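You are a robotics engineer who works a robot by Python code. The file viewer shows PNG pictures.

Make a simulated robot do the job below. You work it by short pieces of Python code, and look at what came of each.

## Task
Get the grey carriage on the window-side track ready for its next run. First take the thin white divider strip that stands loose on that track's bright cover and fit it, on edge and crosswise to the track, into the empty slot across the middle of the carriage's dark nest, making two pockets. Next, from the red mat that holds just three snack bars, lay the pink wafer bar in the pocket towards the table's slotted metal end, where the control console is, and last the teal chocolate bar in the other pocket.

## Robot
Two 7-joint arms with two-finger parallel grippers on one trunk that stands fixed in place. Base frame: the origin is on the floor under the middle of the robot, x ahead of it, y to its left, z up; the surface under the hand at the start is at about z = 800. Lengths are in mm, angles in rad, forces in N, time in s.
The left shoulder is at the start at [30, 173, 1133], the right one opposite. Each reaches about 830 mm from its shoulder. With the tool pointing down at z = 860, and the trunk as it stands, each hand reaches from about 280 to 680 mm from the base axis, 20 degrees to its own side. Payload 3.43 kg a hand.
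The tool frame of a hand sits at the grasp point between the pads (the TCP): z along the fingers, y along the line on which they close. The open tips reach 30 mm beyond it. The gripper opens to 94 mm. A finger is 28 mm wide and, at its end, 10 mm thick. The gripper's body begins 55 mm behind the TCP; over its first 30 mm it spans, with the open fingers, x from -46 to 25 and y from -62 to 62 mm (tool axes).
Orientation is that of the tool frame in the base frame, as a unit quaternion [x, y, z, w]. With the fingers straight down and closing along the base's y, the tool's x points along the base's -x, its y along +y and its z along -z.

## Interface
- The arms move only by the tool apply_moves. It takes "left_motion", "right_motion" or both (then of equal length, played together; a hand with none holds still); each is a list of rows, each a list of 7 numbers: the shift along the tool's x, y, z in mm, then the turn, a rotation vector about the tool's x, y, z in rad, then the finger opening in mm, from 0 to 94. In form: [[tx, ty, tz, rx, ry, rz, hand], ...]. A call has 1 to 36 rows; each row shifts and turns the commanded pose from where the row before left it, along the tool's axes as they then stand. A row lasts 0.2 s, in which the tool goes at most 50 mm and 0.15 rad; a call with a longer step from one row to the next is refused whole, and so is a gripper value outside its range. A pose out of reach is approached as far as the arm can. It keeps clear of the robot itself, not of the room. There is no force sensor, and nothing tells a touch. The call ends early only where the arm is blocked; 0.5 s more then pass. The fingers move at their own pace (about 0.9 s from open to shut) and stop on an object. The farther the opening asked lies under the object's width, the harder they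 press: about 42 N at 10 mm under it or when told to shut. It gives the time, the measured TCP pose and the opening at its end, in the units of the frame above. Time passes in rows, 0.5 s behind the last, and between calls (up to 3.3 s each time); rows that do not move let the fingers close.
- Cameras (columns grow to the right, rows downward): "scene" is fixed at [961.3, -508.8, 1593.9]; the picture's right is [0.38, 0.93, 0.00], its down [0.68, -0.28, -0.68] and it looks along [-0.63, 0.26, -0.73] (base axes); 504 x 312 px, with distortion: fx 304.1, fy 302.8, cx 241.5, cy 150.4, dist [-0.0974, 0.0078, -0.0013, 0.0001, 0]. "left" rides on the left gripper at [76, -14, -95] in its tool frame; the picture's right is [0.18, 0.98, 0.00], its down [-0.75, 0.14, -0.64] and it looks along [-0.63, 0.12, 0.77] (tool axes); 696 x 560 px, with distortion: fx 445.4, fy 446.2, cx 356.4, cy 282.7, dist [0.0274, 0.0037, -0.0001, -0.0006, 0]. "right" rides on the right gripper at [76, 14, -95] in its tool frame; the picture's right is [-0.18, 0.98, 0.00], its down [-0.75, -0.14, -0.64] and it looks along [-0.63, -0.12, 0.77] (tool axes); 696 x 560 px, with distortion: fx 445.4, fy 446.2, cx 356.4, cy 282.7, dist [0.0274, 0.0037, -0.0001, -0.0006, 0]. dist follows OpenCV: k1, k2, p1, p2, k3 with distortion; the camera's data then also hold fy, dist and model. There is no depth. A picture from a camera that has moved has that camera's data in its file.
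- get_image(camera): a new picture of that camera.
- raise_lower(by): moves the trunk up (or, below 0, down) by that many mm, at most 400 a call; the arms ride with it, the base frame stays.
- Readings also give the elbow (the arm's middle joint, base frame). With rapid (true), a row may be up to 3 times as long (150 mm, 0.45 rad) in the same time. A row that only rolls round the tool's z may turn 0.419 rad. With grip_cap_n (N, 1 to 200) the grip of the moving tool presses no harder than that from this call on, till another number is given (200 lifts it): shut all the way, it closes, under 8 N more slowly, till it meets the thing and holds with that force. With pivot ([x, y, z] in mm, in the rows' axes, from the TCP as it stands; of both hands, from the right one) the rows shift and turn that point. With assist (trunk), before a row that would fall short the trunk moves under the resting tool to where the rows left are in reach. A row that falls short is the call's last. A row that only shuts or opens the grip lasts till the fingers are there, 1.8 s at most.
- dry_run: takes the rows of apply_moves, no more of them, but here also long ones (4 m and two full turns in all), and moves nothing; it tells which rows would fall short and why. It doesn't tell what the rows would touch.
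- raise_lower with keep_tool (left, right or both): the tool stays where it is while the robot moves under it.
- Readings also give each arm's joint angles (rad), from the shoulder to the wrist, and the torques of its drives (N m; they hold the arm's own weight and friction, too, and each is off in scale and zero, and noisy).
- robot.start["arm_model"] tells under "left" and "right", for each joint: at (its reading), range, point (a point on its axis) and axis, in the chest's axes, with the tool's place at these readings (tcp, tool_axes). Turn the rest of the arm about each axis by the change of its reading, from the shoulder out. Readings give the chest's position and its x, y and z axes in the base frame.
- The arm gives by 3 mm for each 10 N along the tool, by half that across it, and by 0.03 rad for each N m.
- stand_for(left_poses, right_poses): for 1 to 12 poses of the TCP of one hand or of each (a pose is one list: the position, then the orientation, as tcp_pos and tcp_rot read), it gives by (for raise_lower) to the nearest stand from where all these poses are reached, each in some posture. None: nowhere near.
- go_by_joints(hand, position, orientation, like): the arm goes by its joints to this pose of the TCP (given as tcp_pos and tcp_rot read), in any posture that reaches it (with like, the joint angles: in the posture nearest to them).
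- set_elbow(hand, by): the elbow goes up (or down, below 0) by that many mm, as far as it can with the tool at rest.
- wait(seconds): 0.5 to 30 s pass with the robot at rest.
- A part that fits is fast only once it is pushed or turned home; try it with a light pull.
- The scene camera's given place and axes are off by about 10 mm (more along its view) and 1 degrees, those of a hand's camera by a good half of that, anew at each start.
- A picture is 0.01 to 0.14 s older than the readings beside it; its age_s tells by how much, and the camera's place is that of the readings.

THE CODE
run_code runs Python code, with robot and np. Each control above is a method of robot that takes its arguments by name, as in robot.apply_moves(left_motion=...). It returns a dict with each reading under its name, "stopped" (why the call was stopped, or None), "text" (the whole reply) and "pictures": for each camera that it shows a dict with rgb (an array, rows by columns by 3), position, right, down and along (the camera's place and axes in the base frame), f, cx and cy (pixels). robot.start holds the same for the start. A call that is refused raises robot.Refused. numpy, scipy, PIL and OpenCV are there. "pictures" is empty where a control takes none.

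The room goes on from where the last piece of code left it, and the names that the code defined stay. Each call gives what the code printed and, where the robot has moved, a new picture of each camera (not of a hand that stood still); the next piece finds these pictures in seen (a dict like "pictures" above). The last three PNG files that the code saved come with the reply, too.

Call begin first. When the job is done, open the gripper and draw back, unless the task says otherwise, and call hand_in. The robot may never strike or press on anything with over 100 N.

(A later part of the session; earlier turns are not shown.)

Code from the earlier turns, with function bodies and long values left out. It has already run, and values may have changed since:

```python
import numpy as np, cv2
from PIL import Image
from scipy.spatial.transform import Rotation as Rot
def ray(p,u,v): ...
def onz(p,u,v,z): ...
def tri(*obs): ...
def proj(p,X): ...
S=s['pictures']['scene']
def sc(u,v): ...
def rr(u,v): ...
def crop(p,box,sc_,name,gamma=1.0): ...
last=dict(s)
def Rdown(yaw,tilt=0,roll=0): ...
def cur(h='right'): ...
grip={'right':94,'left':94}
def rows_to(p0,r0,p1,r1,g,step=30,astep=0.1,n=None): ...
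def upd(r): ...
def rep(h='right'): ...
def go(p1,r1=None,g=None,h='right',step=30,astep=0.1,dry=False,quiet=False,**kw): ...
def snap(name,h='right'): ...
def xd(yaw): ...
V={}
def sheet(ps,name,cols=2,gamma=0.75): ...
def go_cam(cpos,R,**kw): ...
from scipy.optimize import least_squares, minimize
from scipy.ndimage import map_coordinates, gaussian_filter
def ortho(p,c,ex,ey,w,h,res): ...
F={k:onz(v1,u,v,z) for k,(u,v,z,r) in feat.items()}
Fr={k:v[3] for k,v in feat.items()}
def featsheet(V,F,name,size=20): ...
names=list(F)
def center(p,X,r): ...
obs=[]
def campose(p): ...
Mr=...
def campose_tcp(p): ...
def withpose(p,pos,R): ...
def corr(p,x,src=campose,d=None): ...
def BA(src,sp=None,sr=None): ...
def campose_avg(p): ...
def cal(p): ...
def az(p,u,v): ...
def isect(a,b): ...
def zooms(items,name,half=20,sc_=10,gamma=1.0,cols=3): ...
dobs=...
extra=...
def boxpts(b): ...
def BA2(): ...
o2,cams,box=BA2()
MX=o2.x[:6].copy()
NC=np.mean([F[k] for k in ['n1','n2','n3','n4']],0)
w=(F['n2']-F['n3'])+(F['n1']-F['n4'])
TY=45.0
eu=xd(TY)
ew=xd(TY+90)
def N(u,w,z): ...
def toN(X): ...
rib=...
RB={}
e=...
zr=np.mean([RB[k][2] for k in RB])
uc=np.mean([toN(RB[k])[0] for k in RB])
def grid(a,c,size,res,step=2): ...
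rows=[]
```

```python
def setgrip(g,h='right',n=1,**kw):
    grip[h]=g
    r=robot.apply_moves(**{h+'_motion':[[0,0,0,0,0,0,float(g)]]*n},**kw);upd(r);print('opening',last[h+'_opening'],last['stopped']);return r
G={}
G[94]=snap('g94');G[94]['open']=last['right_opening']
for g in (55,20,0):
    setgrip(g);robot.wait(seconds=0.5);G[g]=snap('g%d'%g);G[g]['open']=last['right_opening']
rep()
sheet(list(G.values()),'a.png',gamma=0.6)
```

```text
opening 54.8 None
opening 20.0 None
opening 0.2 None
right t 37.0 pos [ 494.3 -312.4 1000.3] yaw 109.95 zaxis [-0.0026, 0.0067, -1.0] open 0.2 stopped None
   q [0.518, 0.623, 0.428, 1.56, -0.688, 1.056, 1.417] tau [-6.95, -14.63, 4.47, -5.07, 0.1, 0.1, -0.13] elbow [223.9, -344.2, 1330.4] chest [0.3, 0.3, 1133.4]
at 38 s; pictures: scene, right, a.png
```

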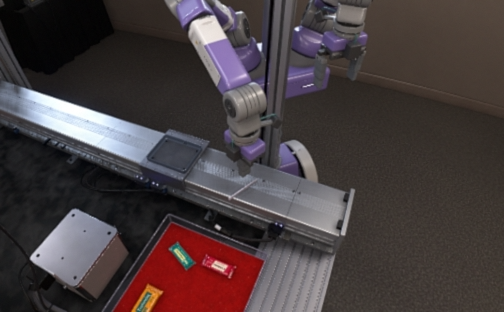

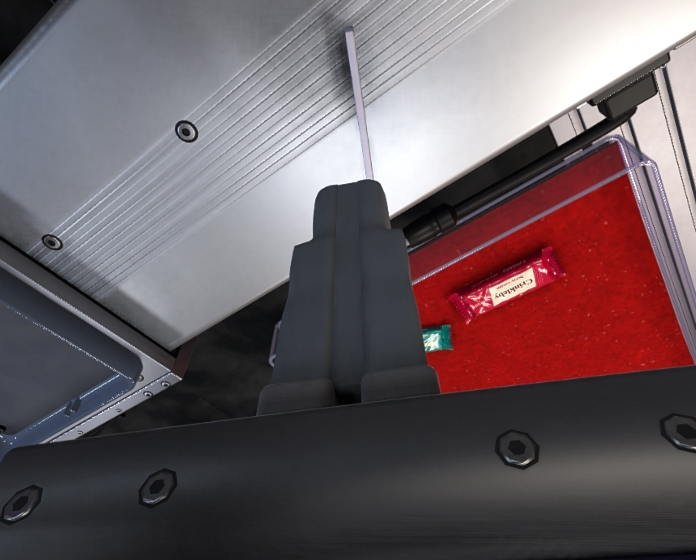

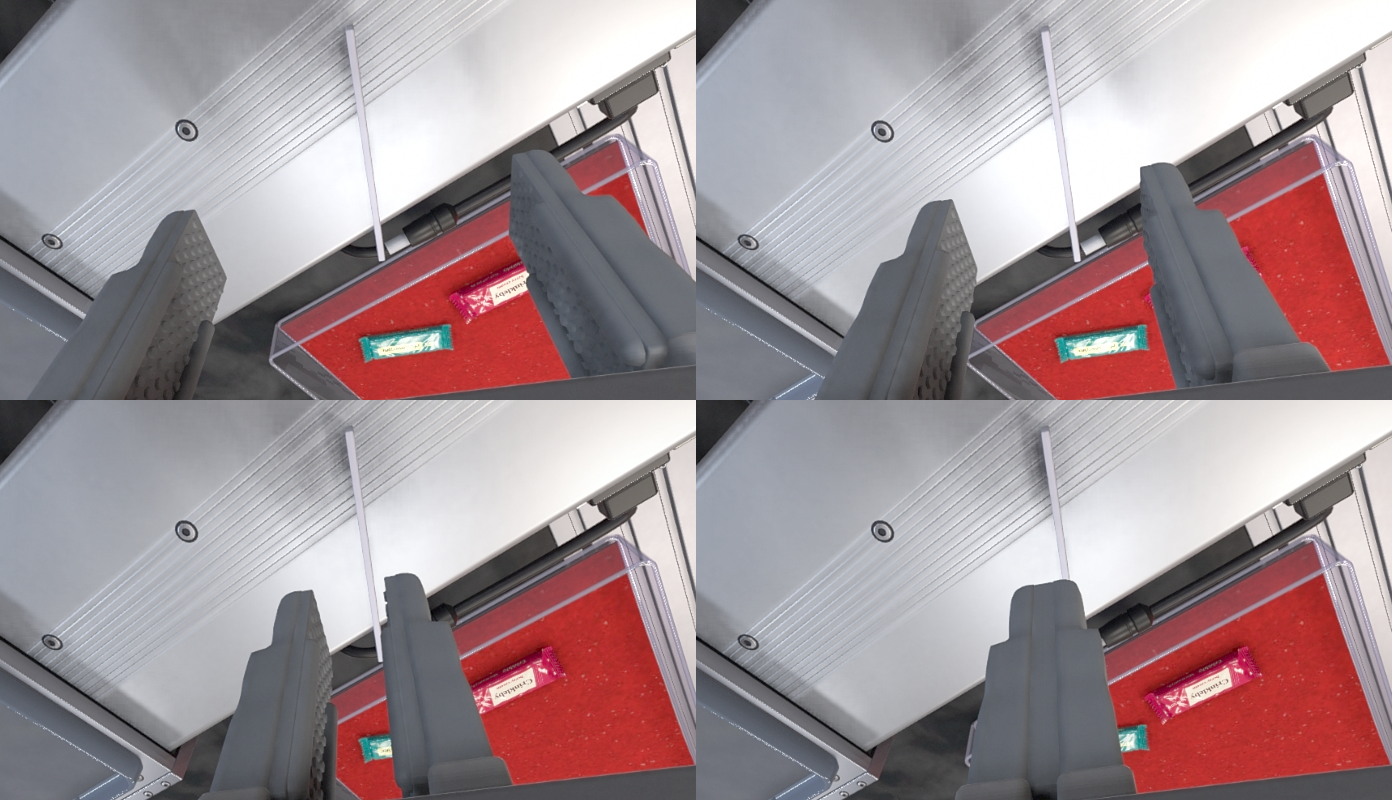

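```python
zooms([(G[94],193,212),(G[94],225,278),(G[94],514,157),(G[94],511,236),(G[55],253,202),(G[55],280,272),(G[55],446,169),(G[20],312,192),(G[20],386,179),(G[0],347,184)],'a.png',half=16,sc_=10,gamma=0.7,cols=4)
```

```text
at 38 s; pictures: a.png
```

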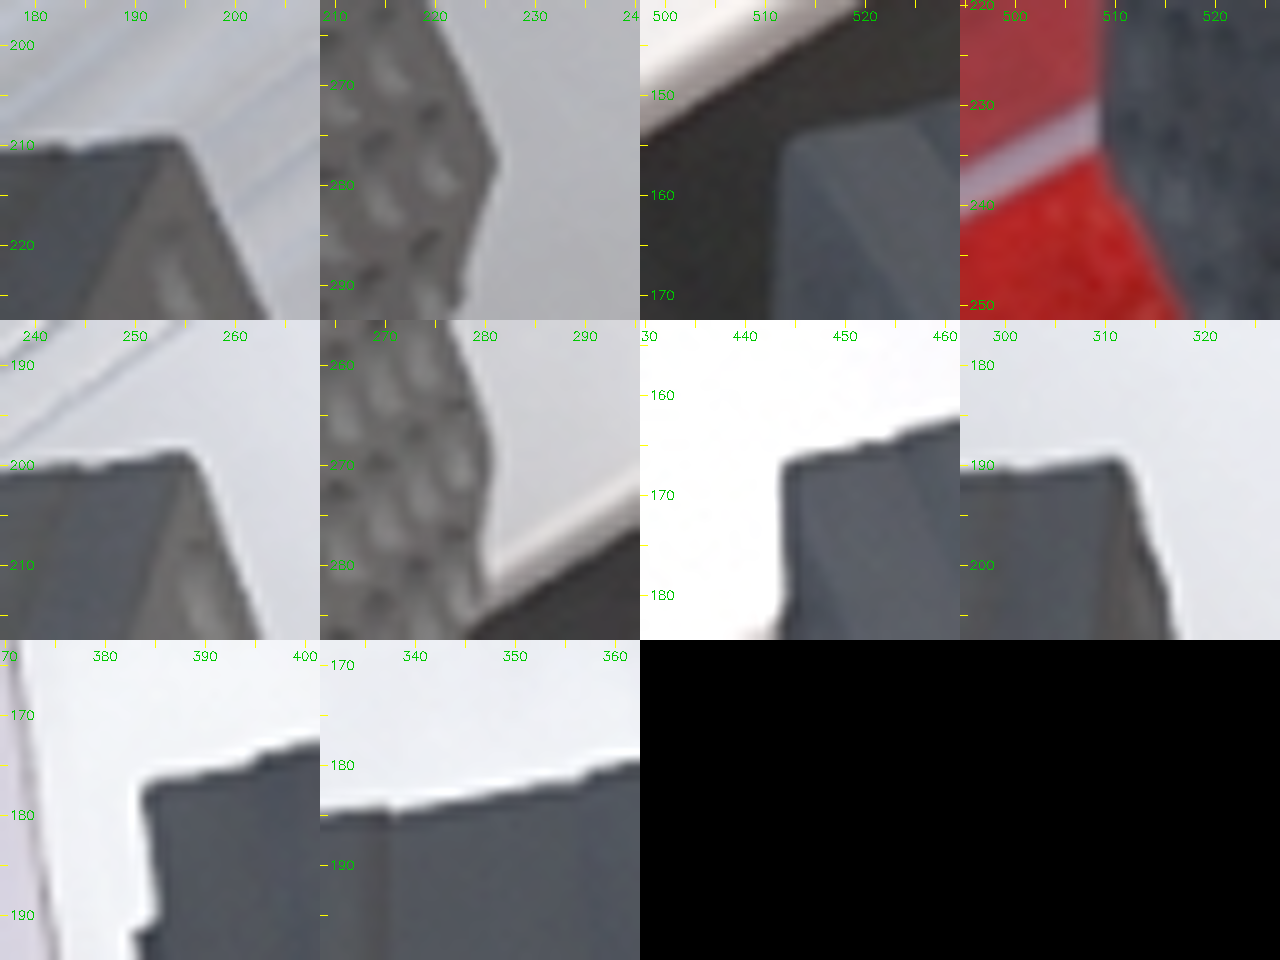

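```python
def toolcam(p,x=None):
    x=MX if x is None else x
    return withpose(p,np.array([76,14.3,-95])+Mr.apply(x[:3]),Mr*Rot.from_rotvec(x[3:6]))
def ony(p,u,v,y):
    o,d=ray(p,u,v);return o+d*(y-o[1])/d[1]
tc=toolcam(G[94]);print(tc['position'])
def shifted(c,dy):
    q=dict(c);q['position']=c['position']-np.array([0,dy,0]);return q
Lf=[(93.9,194.8,209.2),(54.8,255.7,198.7),(20,311.8,189.2)];Rf=[(93.9,511.8,154.3),(54.8,443.4,166.3),(20,383.4,176.7)]
print('L front',tri(*[(shifted(tc,-g/2),u,v) for g,u,v in Lf]))
print('R front',tri(*[(shifted(tc,g/2),u,v) for g,u,v in Rf]))
print('L back',tri(*[(shifted(tc,-g/2),u,v) for g,u,v in [(93.9,226.5,277.5),(54.8,281,268.5)]]))
print('LR back',tri((shifted(tc,-47),226.5,277.5),(shifted(tc,47),508.6,234.5)))
print('LR front',tri((shifted(tc,-47),194.8,209.2),(shifted(tc,47),511.8,154.3)))
for pt in [(194.8,209.2),(226.5,277.5),(511.8,154.3),(508.6,234.5)]: print(onz(tc,*pt,30))
```

```text
[ 73.7  11.6 -93.5]
L front (array([13.4, -1.1, 28.1]), [0.1, 0.1, 0.1])
R front (array([13.7,  0.7, 27.7]), [0.1, 0.1, 0.1])
L back (array([-14. ,  -1.2,  28.2]), [0.1, 0.1])
LR back (array([-12.2,   0.2,  25.4]), [0.0, 0.0])
LR front (array([14.5,  0.1, 25.9]), [0.1, 0.1])
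[ 12.3 -49.   30. ]
[-15.4 -49.1  30. ]
[12.6 48.3 30. ]
[-15.5  48.5  30. ]
at 38 s; pictures: none, as the robot has not moved
```

```python
setgrip(24)
go([box[0],box[1],958],Rdown(box[3]),step=15)
r=robot.wait(seconds=0.5);upd(r);rep()
a1=snap('a1')
def overlay(p,c,pts,name,box_=None,sc_=3,gamma=0.8,col=(0,255,0)):
    if box_ is None: box_=(0,0,696,400)
    im=(255*(p['rgb']/255.)**gamma).astype(np.uint8)[box_[1]:box_[3],box_[0]:box_[2]]
    im=cv2.resize(im,None,fx=sc_,fy=sc_,interpolation=cv2.INTER_CUBIC)
    for uv in proj(c,pts):
        cv2.drawMarker(im,(int(round((uv[0]-box_[0]+.5)*sc_-.5)),int(round((uv[1]-box_[1]+.5)*sc_-.5))),col,cv2.MARKER_CROSS,9,1)
    Image.fromarray(im).save(name)
overlay(a1,cal(a1),list(boxpts(box).values())+[F['B'],F['L'],F['A']],'a.png',(100,30,520,360))
```

```text
opening 24.2 None
right t 39.6 pos [ 500.3 -316.8  958.4] yaw 108.39 zaxis [-0.0007, -0.0044, -1.0] open 24.2 stopped None
   q [0.508, 0.702, 0.375, 1.552, -0.728, 0.977, 1.461] tau [-5.91, -15.58, 4.39, -4.52, 0.19, 0.02, -0.19] elbow [240.4, -348.0, 1311.5] chest [0.5, 0.4, 1133.4]
right t 40.1 pos [ 499.8 -317.   958.5] yaw 108.55 zaxis [0.0005, -0.0028, -1.0] open 24.2 stopped None
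   q [0.511, 0.7, 0.377, 1.555, -0.726, 0.974, 1.457] tau [-7.39, -15.27, 4.2, -4.65, 0.1, 0.11, -0.11] elbow [240.4, -348.0, 1311.5] chest [0.3, 0.4, 1133.4]
at 40 s; pictures: scene, right, a.png
```

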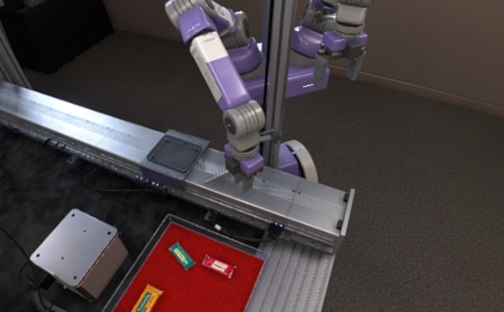

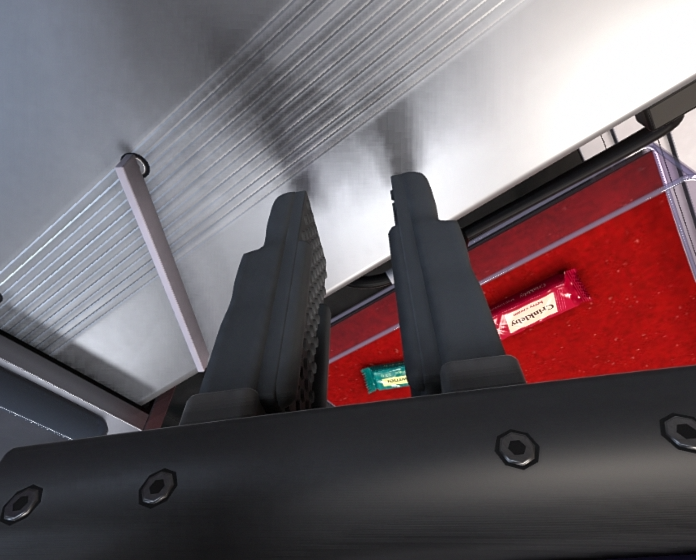

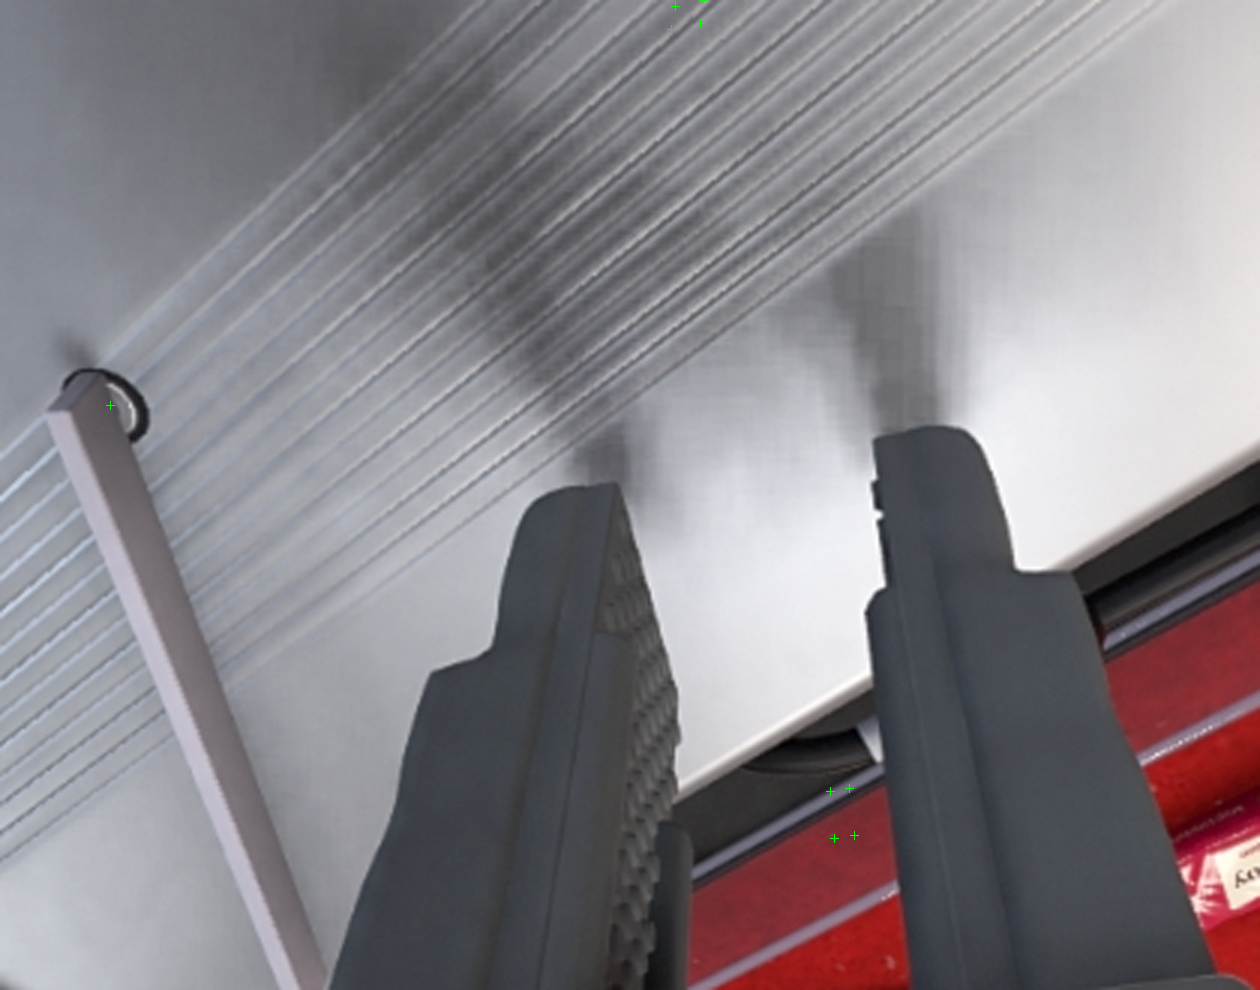

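```python
sc_prev=seen['scene']
go([500,-317,1000],step=20)
setgrip(70)
go([450,-350,1010],Rdown(115),step=20)
r=robot.wait(seconds=1);upd(r)
b1=snap('b1')
r=robot.wait(seconds=2);upd(r)
b2=snap('b2')
print('diff',np.abs(gaussian_filter(b1['rgb'].astype(float).mean(2)-b2['rgb'].astype(float).mean(2),1.5)).max())
overlay(b2,cal(b2),[F[k] for k in F]+list(RB.values()),'a.png',(0,0,696,400),2)
sn=robot.get_image(camera='scene')['pictures']['scene']
im=np.hstack([cv2.resize(a['rgb'][110:312,120:320],None,fx=3.5,fy=3.5,interpolation=cv2.INTER_CUBIC) for a in (S,sn)]);Image.fromarray(im).save('b.png')
```

```text
right t 41.2 pos [ 500.9 -317.4  999.8] yaw 108.55 zaxis [0.0005, -0.0028, -1.0] open 24.2 stopped None
   q [0.496, 0.635, 0.396, 1.527, -0.675, 1.059, 1.422] tau [-6.85, -14.43, 4.25, -5.27, 0.07, 0.14, -0.13] elbow [228.5, -345.8, 1327.1] chest [0.5, 0.2, 1133.4]
opening 69.7 None
right t 43.4 pos [ 448.8 -348.5 1009. ] yaw 114.91 zaxis [-0.0028, -0.0006, -1.0] open 69.7 stopped None
   q [0.654, 0.496, 0.454, 1.702, -0.667, 1.005, 1.248] tau [-6.69, -13.47, 4.34, -5.06, 0.17, 0.13, -0.15] elbow [182.8, -356.1, 1350.9] chest [0.3, 0.2, 1133.5]
diff 29.661568063956587
at 46 s; pictures: scene, right, a.png, b.png
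```

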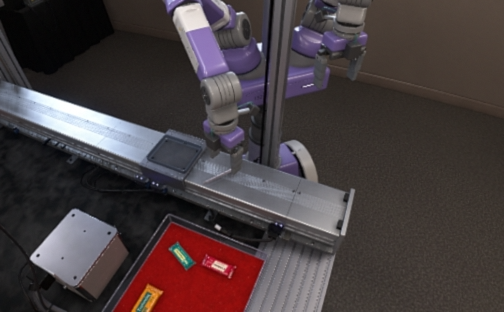

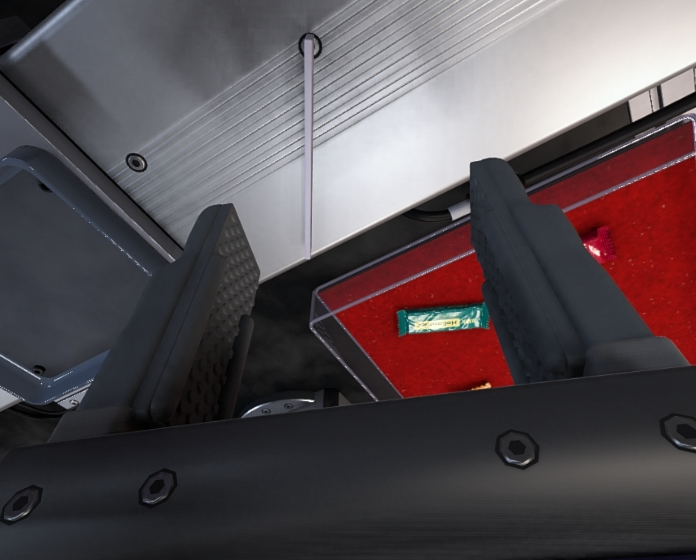

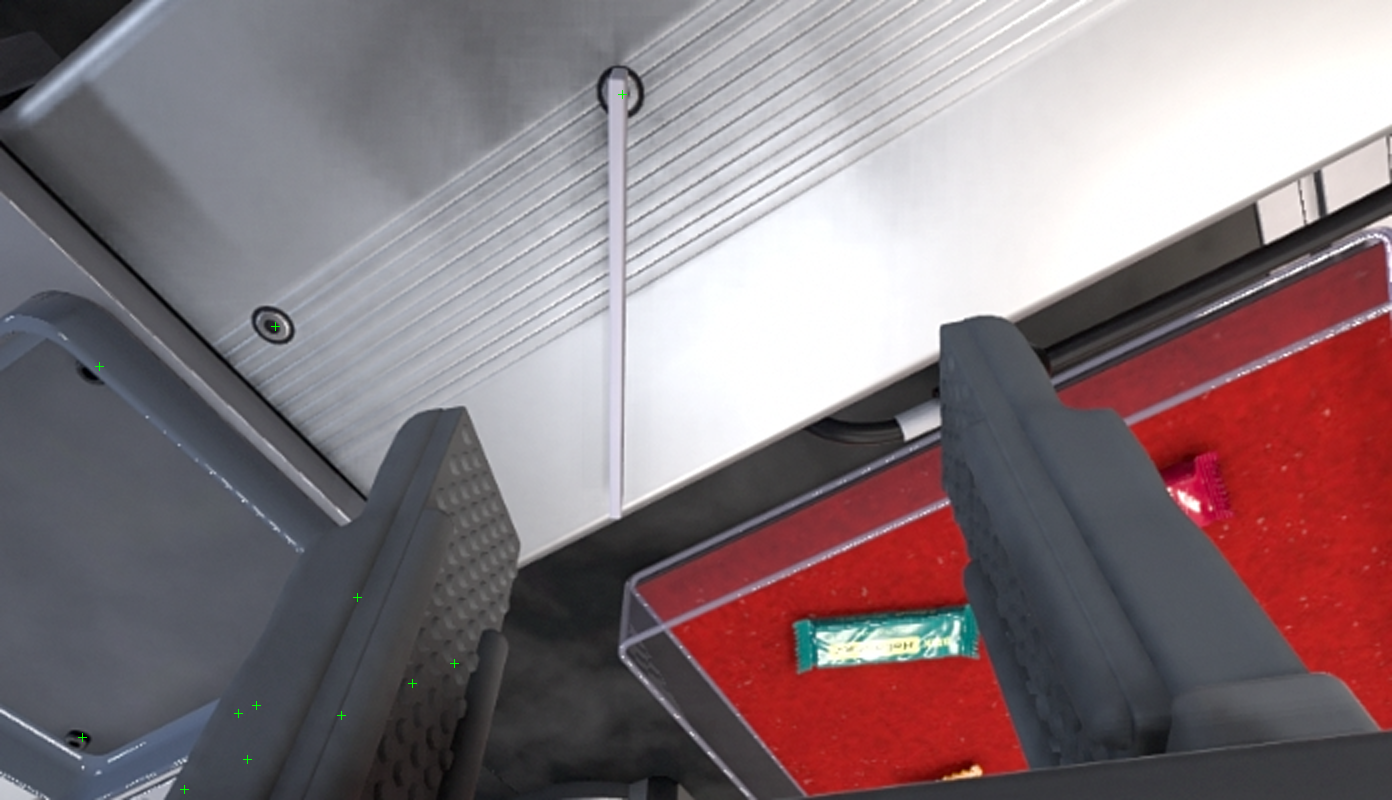

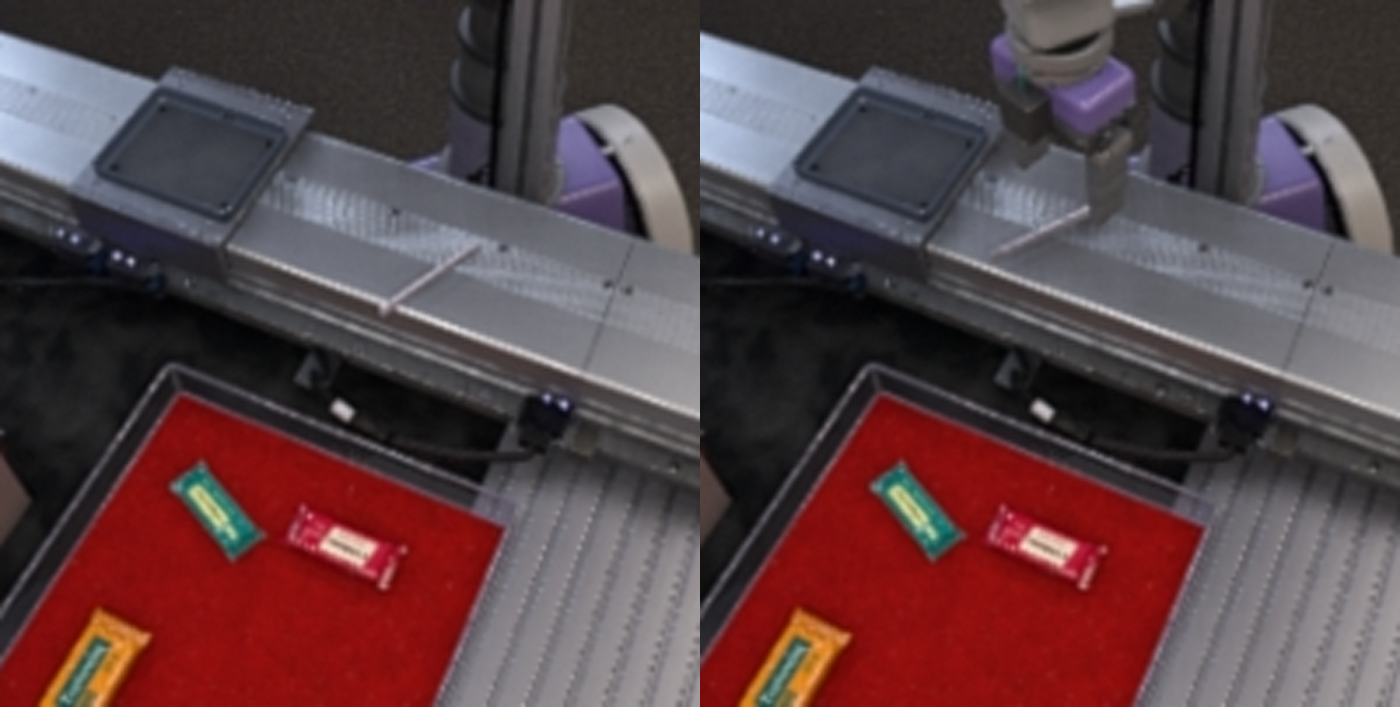

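```python
c=cal(b2);A_=onz(c,307.5,259,916.5);B_=onz(c,308.5,39,916.5);print(A_,B_,np.linalg.norm(A_-B_),np.degrees(np.arctan2(*(B_-A_)[1::-1])))
D=(A_+B_)/2
P=D+15*xd(160);P[2]=995
go(P,Rdown(160));r=robot.wait(seconds=0.5);upd(r);b3=snap('b3')
uv=proj(cal(b3),[A_,B_])
zooms([(b1,307,257),(b2,307,257),(b3,*uv[0]),(b1,308,39),(b2,308,39),(b3,*uv[1])],'a.png')
```

```text
[ 441.2 -414.1  916.5] [ 422.7 -314.9  916.5] 100.99798650559148 100.5605063610131
right t 48.3 pos [ 419.9 -361.6  996.5] yaw 159.85 zaxis [0.007, 0.0049, -1.0] open 69.7 stopped None
   q [0.836, 0.468, 0.592, 1.815, -0.738, 0.951, 0.489] tau [-5.61, -13.48, 4.35, -4.79, 0.12, 0.1, -0.12] elbow [159.6, -376.6, 1349.1] chest [0.2, 0.1, 1133.7]
at 49 s; pictures: scene, right, a.png
```

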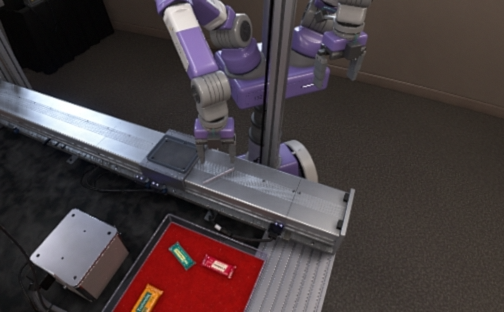

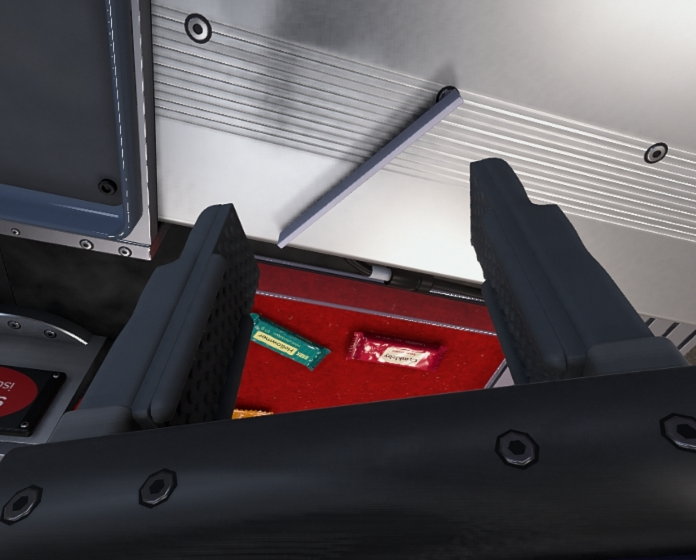

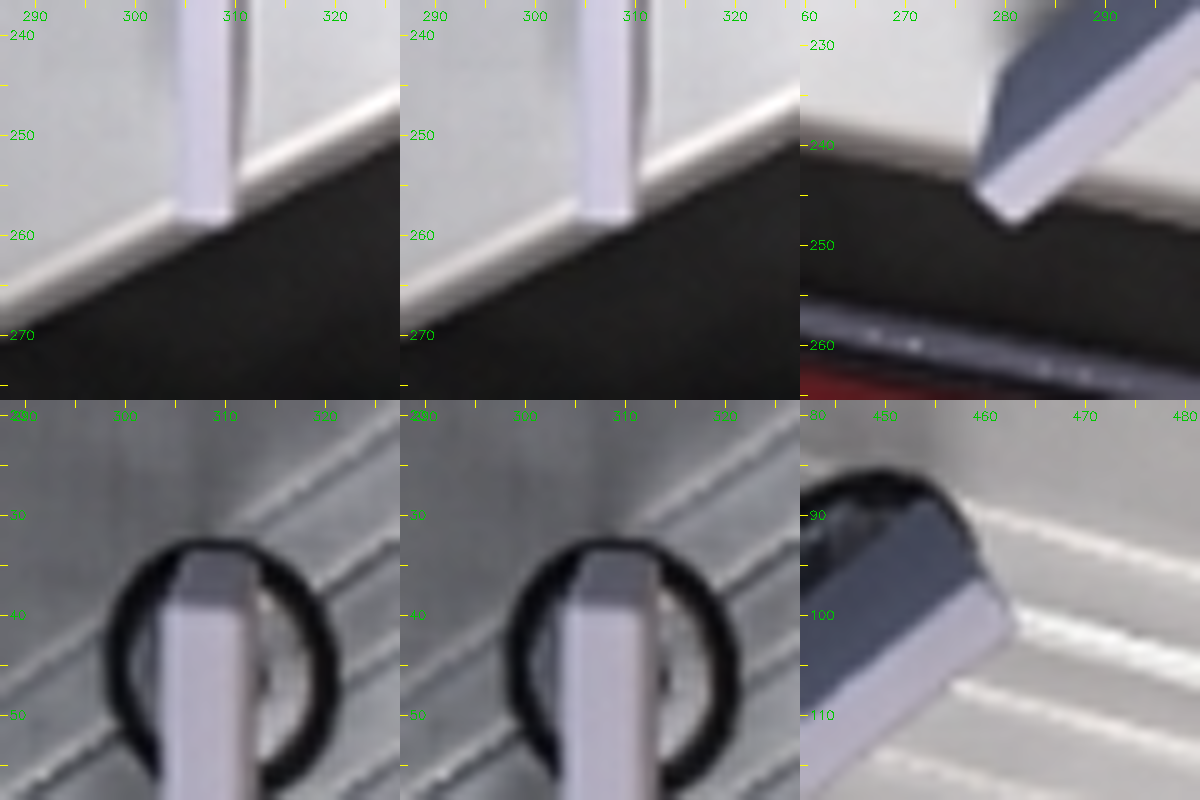

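```python
def localize(p,fs,extra=[],sp=0.6,sr=0.0015,verbose=True):
    c=cal(p);ob=[]
    for f in fs:
        best=None
        X2,dd=center(c,F[f],Fr[f])
        if dd>2.5: print('skip',f,dd);continue
        ob.append((F[f],proj(c,X2)[0],0.7 if f[0]=='n' else 0.3))
    ob+=[(X,np.array(uv),0.5) for X,uv in extra]
    def res(d):
        c=corr(p,MX,campose_avg,d)
        return np.concatenate([(proj(c,X)[0]-uv)/sg for X,uv,sg in ob]+[d[:3]/sp,d[3:]/sr])
    o=least_squares(res,np.zeros(6),loss='soft_l1',f_scale=2,x_scale='jac')
    if verbose: print('loc d',o.x[:3].round(2).tolist(),(o.x[3:]*1000).round(1).tolist(),'res',o.fun[:-6].round(1).tolist())
    return corr(p,MX,campose_avg,o.x)
def tcp_from_cam(c):
    pos,R=campose(c);Rt=R*(Mr*Rot.from_rotvec(MX[3:6])).inv()
    return pos-Rt.apply(toolcam(c)['position']),Rt
cb2=localize(b2,['A']);cb3=localize(b3,['A','L','H','I','n3'])
def fitbox(ob,b0):
    def res(x):
        B=boxpts([x[0],x[1],x[2],x[3],100.8,2.8,10])
        return np.concatenate([(proj(c,B[f])[0]-uv)/0.4 for c,f,uv in ob]+[[(x[2]-906.5)/0.3]])
    o=least_squares(res,b0);print(o.x.round(2).tolist(),o.fun.round(1).tolist());return np.array([*o.x,100.8,2.8,10])
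box=fitbox([(cb2,'aLt',(304,258.7)),(cb2,'aRt',(310,258.9)),(cb2,'bLt',(303.6,39)),(cb2,'bRt',(311.7,39.2)),(cb3,'aLt',(276.8,244.3)),(cb3,'aRt',(280.8,248.3)),(cb3,'aLb',(279.7,233)),(cb3,'bLt',(459.3,96)),(cb3,'bRt',(463.2,101.3))],[*D[:2],906.5,100.5])
go([box[0],box[1],990],Rdown(box[3]),g=30)
go([box[0],box[1],958],Rdown(box[3]),step=15)
r=robot.wait(seconds=0.5);upd(r);rep()
a2=snap('a2')
overlay(a2,cal(a2),list(boxpts(box).values())+[F['B'],F['L'],F['A']],'a.png',(100,0,520,330))
```

```text
loc d [0.38, -0.07, -0.1] [-0.0, -0.5, 0.3] res [0.1, 0.0]
skip I 8.892147265596943
loc d [0.45, 0.36, -0.14] [-1.9, -0.1, -0.1] res [2.0, 0.7, -0.2, -1.0, -5.7, -0.2, 1.2, 0.7]
[432.17, -364.68, 906.57, 100.64] [0.9, 0.6, -0.5, 0.9, 0.5, 0.5, -0.8, 1.6, 0.6, -0.2, 1.7, -1.0, -0.6, -1.3, 0.4, -0.9, 0.7, 0.4, 0.2]
right t 51.4 pos [ 433.  -365.4  991.1] yaw 101.12 zaxis [-0.0025, -0.0031, -1.0] open 29.9 stopped None
   q [0.67, 0.478, 0.387, 1.765, -0.66, 0.922, 1.454] tau [-6.41, -13.28, 3.81, -4.98, 0.14, 0.05, -0.1] elbow [179.3, -359.1, 1353.1] chest [0.4, 0.2, 1134.2]
right t 52.4 pos [ 428.6 -364.7  955.6] yaw 100.71 zaxis [0.001, 0.0044, -1.0] open 29.9 stopped None
   q [0.67, 0.532, 0.351, 1.794, -0.695, 0.836, 1.485] tau [-5.6, -14.29, 4.01, -4.46, 0.14, 0.07, -0.19] elbow [188.4, -366.6, 1342.5] chest [0.3, 0.2, 1134.2]
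right t 52.9 pos [ 428.4 -364.6  956. ] yaw 100.71 zaxis [0.001, 0.0044, -1.0] open 29.9 stopped None
   q [0.67, 0.531, 0.351, 1.794, -0.695, 0.836, 1.485] tau [-5.87, -14.15, 3.97, -4.67, 0.09, 0.1, -0.13] elbow [188.4, -366.6, 1342.5] chest [0.2, 0.3, 1134.2]
at 53 s; pictures: scene, right, a.png
```

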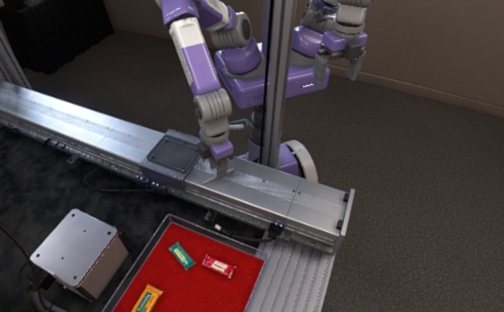

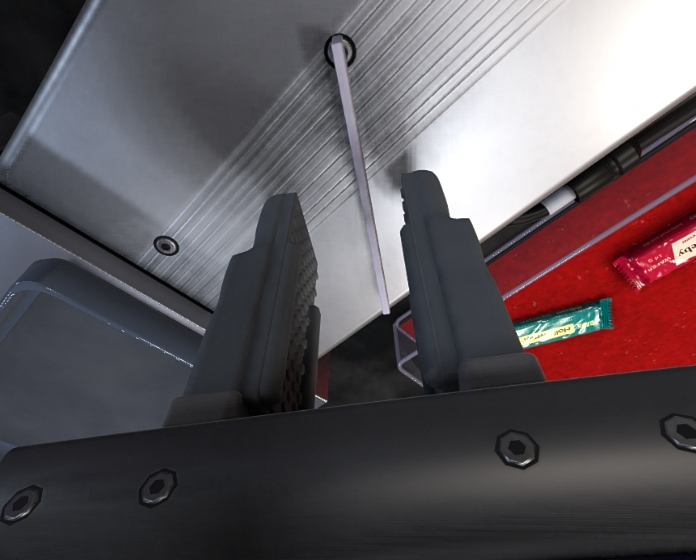

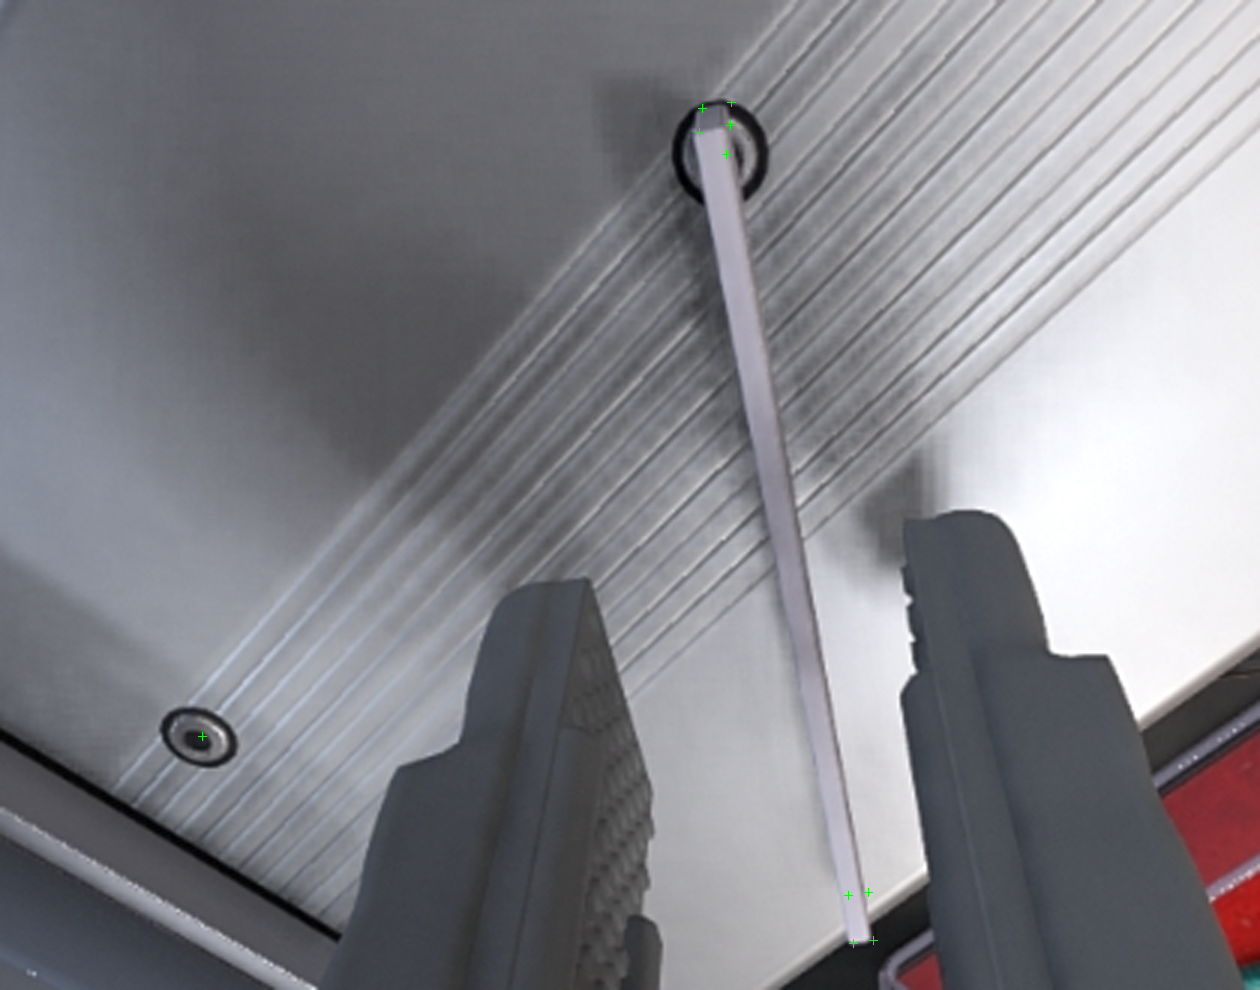

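```python
def rel(dw,dyaw=0,drot=None,h='right',n=None,g=None,quiet=False,**kw):
    p0,r0=cur(h)
    r1=Rot.from_rotvec([0,0,np.radians(dyaw)])*r0
    if drot is not None:r1=Rot.from_rotvec(drot)*r1
    if g is not None:grip[h]=g
    rows=rows_to(p0,r0,p0+np.array(dw,float),r1,grip[h],15,0.08,n)
    r=robot.apply_moves(**{h+'_motion':rows+[[0,0,0,0,0,0,float(grip[h])]]},**kw);upd(r)
    if not quiet:rep(h)
    return r
ca=localize(a2,['A'],[(boxpts(box)['bLt'],(331.0,42.8)),(boxpts(box)['bRt'],(341.3,41.7)),(boxpts(box)['aLt'],(382.3,313.7)),(boxpts(box)['aRt'],(390,312.8))])
P,R=tcp_from_cam(ca);print(P,R.as_matrix()[:,2].round(4).tolist(),np.degrees(np.arctan2(*R.as_matrix()[1::-1,0])))
rel([box[0]-P[0],box[1]-P[1],946-P[2]],n=3)
a3=snap('a3')
uv=proj(cal(a3),[boxpts(box)['aLt'],boxpts(box)['bLt']])
zooms([(a3,*uv[0]),(a3,*uv[1])],'a.png',cols=2)
```

```text
loc d [0.31, -0.04, -0.06] [-0.0, -1.3, -0.6] res [0.1, -1.2, -0.1, 1.2, -0.2, -0.8, 1.2, 0.7, -0.7, 0.6]
[ 428.3 -363.3  956.5] [0.0029, 0.0055, -1.0] 100.64375929903089
right t 53.7 pos [ 433.6 -364.8  948.9] yaw 100.71 zaxis [0.001, 0.0044, -1.0] open 29.9 stopped None
   q [0.663, 0.564, 0.34, 1.768, -0.705, 0.829, 1.489] tau [-6.27, -14.07, 3.84, -4.61, 0.04, 0.01, -0.15] elbow [194.1, -367.6, 1334.2] chest [0.5, 0.2, 1134.2]
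at 54 s; pictures: scene, right, a.png
```

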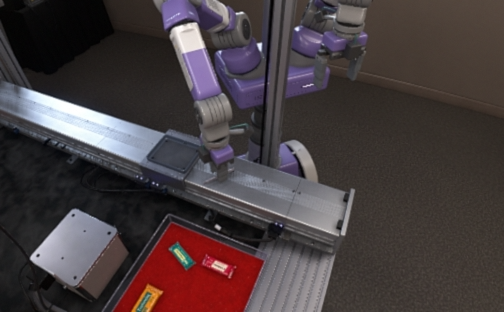

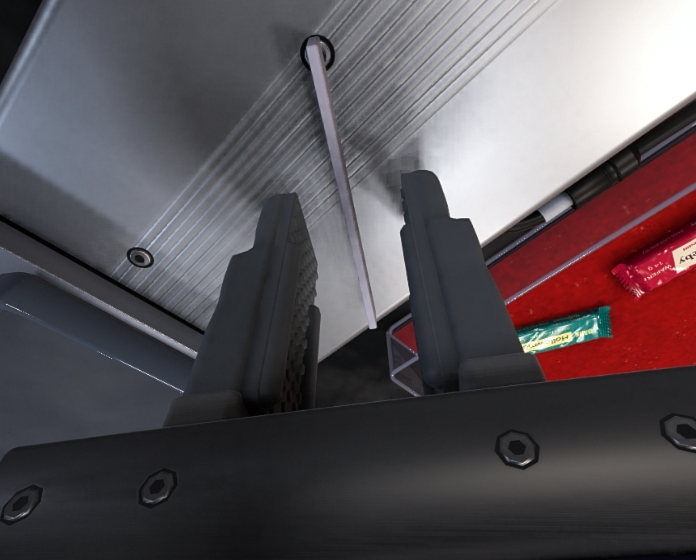

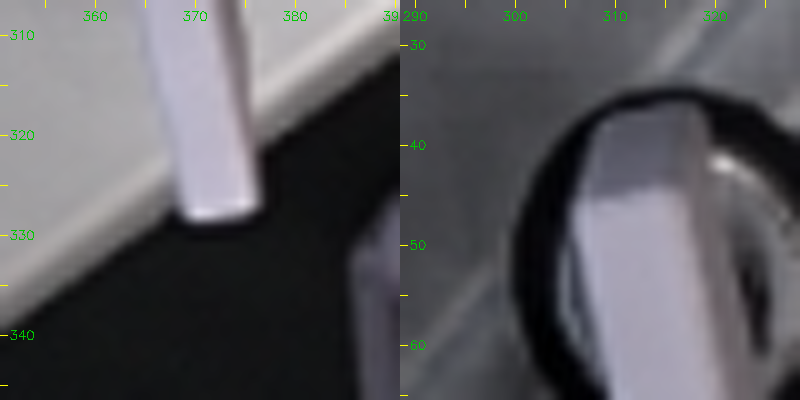

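```python
BP=boxpts(box)
ca=localize(a3,['A'],[(BP['bLt'],(306,45.5)),(BP['bRt'],(316.5,43.9)),(BP['aLt'],(368.6,329)),(BP['aRt'],(376.6,327.8))])
P,R=tcp_from_cam(ca);print(P,R.as_matrix()[:,2].round(4).tolist(),np.degrees(np.arctan2(*R.as_matrix()[1::-1,0])))
print('ends in tool',R.inv().apply((BP['aLb']+BP['aRb'])/2-P),R.inv().apply((BP['bLb']+BP['bRb'])/2-P))
rel([(box[0]-P[0])*0.7,(box[1]-P[1])*0.7,938.5-P[2]],n=3)
a4=snap('a4')
uv=proj(cal(a4),[BP['aLt'],BP['bLt']])
zooms([(a4,*uv[0]),(a4,*uv[1])],'a.png',cols=2)
```

```text
skip A 4.136950625364837
loc d [0.71, -0.21, -0.87] [0.6, -0.4, 0.8] res [-0.5, 0.8, 0.4, -0.4, 1.2, -0.6, -0.6, -0.2]
[ 434.4 -364.6  946.9] [0.0011, 0.006, -1.0] 100.67548197497572
ends in tool [-50.3  -2.3  40.1] [50.5 -2.2 40.6]
right t 54.8 pos [ 432.8 -363.3  938.2] yaw 100.71 zaxis [0.001, 0.0044, -1.0] open 29.9 stopped None
   q [0.66, 0.576, 0.328, 1.778, -0.717, 0.805, 1.499] tau [-6.55, -13.92, 3.82, -4.28, 0.05, 0.02, -0.05] elbow [198.4, -370.6, 1330.4] chest [0.3, 0.3, 1134.2]
at 55 s; pictures: scene, right, a.png
```

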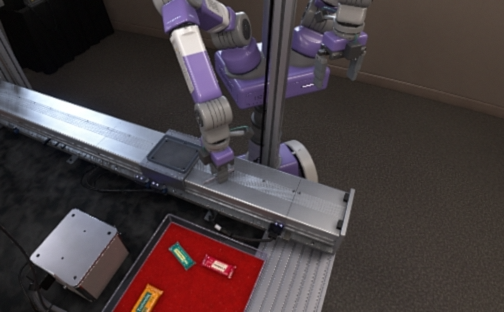

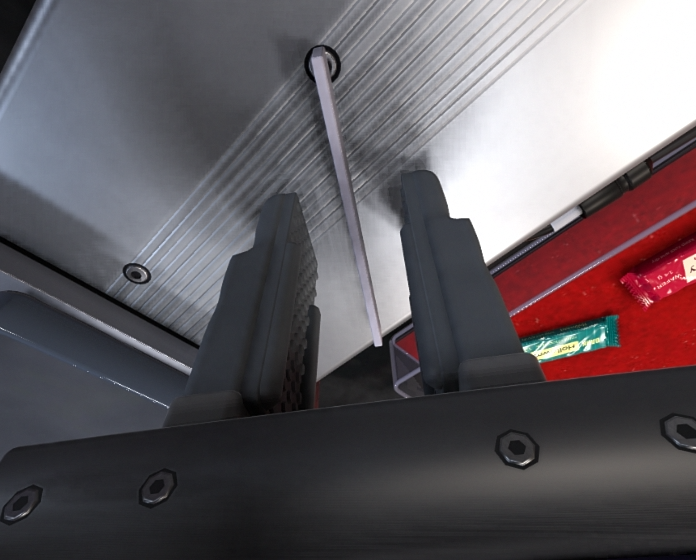

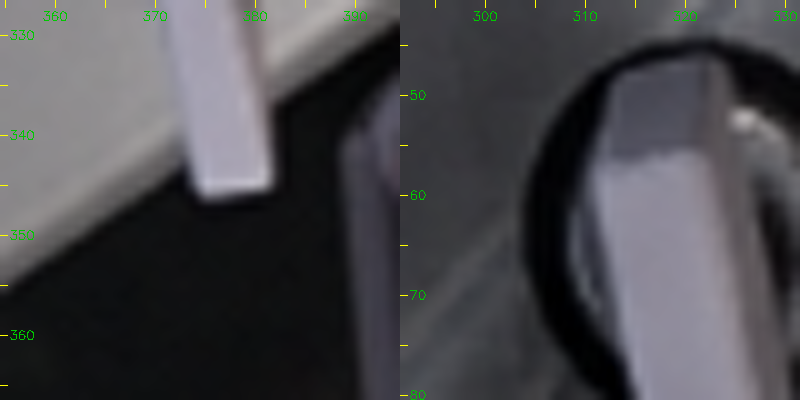

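```python
ca=localize(a4,[],[(BP['bLt'],(310.6,57)),(BP['bRt'],(321.8,55.2)),(BP['aLt'],(373.9,346.7)),(BP['aRt'],(382,345.5)),(F['A'],(136.5,273))])
P,R=tcp_from_cam(ca);print(P,R.as_matrix()[:,2].round(4).tolist(),np.degrees(np.arctan2(*R.as_matrix()[1::-1,0])))
print('ends in tool',R.inv().apply((BP['aLb']+BP['aRb'])/2-P),R.inv().apply((BP['bLb']+BP['bRb'])/2-P))
setgrip(12);r=robot.wait(seconds=0.5);upd(r)
a5=snap('a5');crop(a5,(240,30,460,380),3,'a.png',0.7)
```

```text
loc d [0.23, -0.96, -0.5] [0.2, 0.2, 0.8] res [-0.5, 0.9, 0.3, -0.1, 1.3, -0.8, -0.3, -0.3, -0.4, 0.1]
[ 432.7 -364.   938.1] [0.0008, 0.005, -1.0] 100.65911160581693
ends in tool [-51.2  -0.7  31.3] [49.6 -0.7 31.8]
opening 12.2 None
at 56 s; pictures: scene, right, a.png
```

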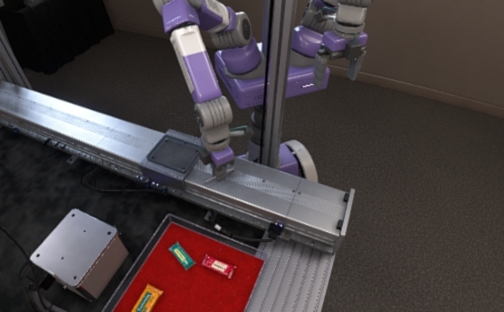

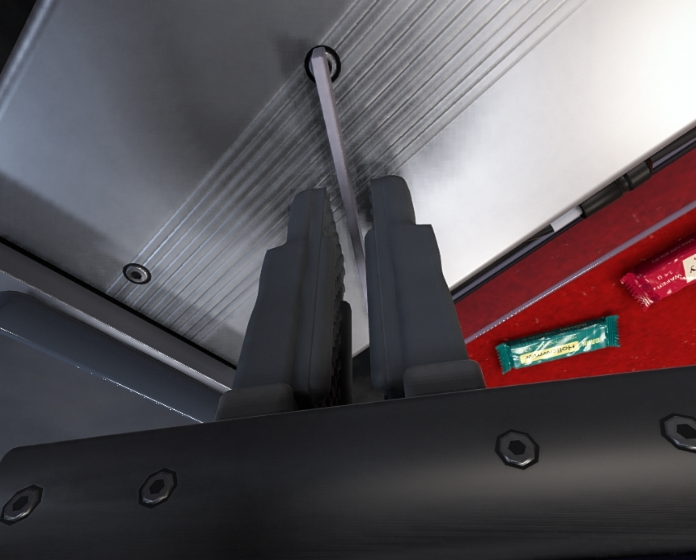

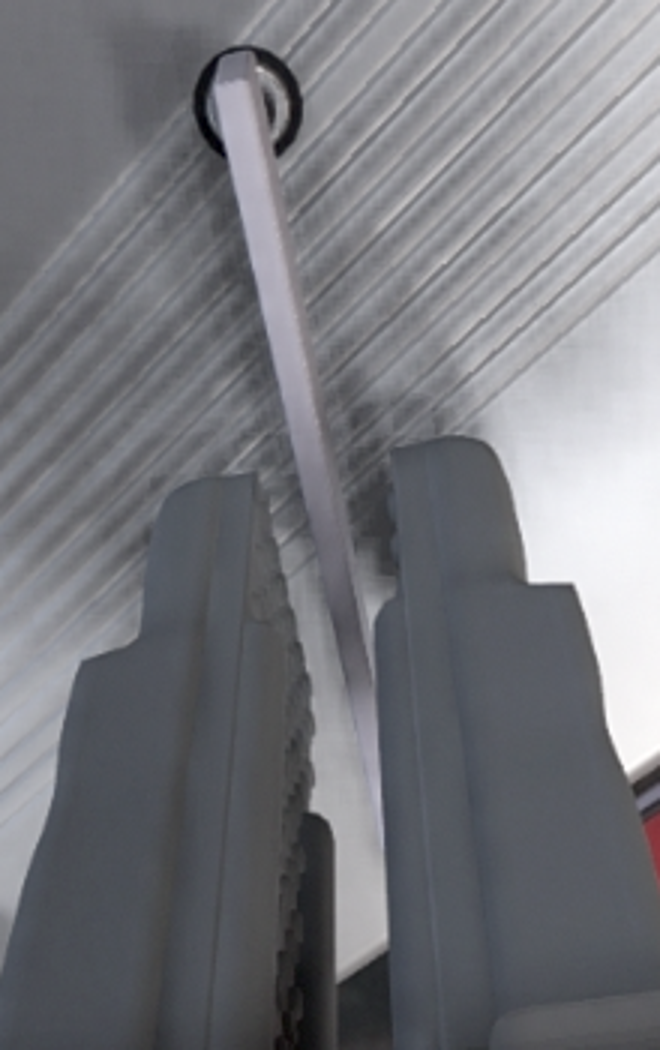

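```python
setgrip(0,grip_cap_n=30);r=robot.wait(seconds=0.7);upd(r);rep()
a6=snap('a6')
rel([0,0,30],n=4)
a7=snap('a7')
zooms([(a5,316,55),(a6,316,55),(a7,316,55),(a5,345,175),(a6,345,175),(a7,345,175)],'a.png',half=24,sc_=9,gamma=0.8)
```

```text
opening 1.8 None
right t 57.6 pos [ 432.8 -363.2  938.2] yaw 100.71 zaxis [0.001, 0.0044, -1.0] open 1.8 stopped None
   q [0.66, 0.576, 0.328, 1.778, -0.719, 0.805, 1.499] tau [-6.27, -14.19, 3.92, -4.53, 0.09, 0.09, -0.13] elbow [198.4, -370.6, 1330.4] chest [0.3, 0.3, 1134.2]
right t 59.0 pos [ 433.2 -364.6  968.1] yaw 100.71 zaxis [0.001, 0.0044, -1.0] open 1.8 stopped None
   q [0.658, 0.52, 0.349, 1.768, -0.67, 0.867, 1.464] tau [-6.6, -13.52, 3.83, -4.97, 0.06, 0.16, -0.04] elbow [188.1, -362.1, 1345.6] chest [0.4, 0.2, 1134.2]
at 59 s; pictures: scene, right, a.png
```

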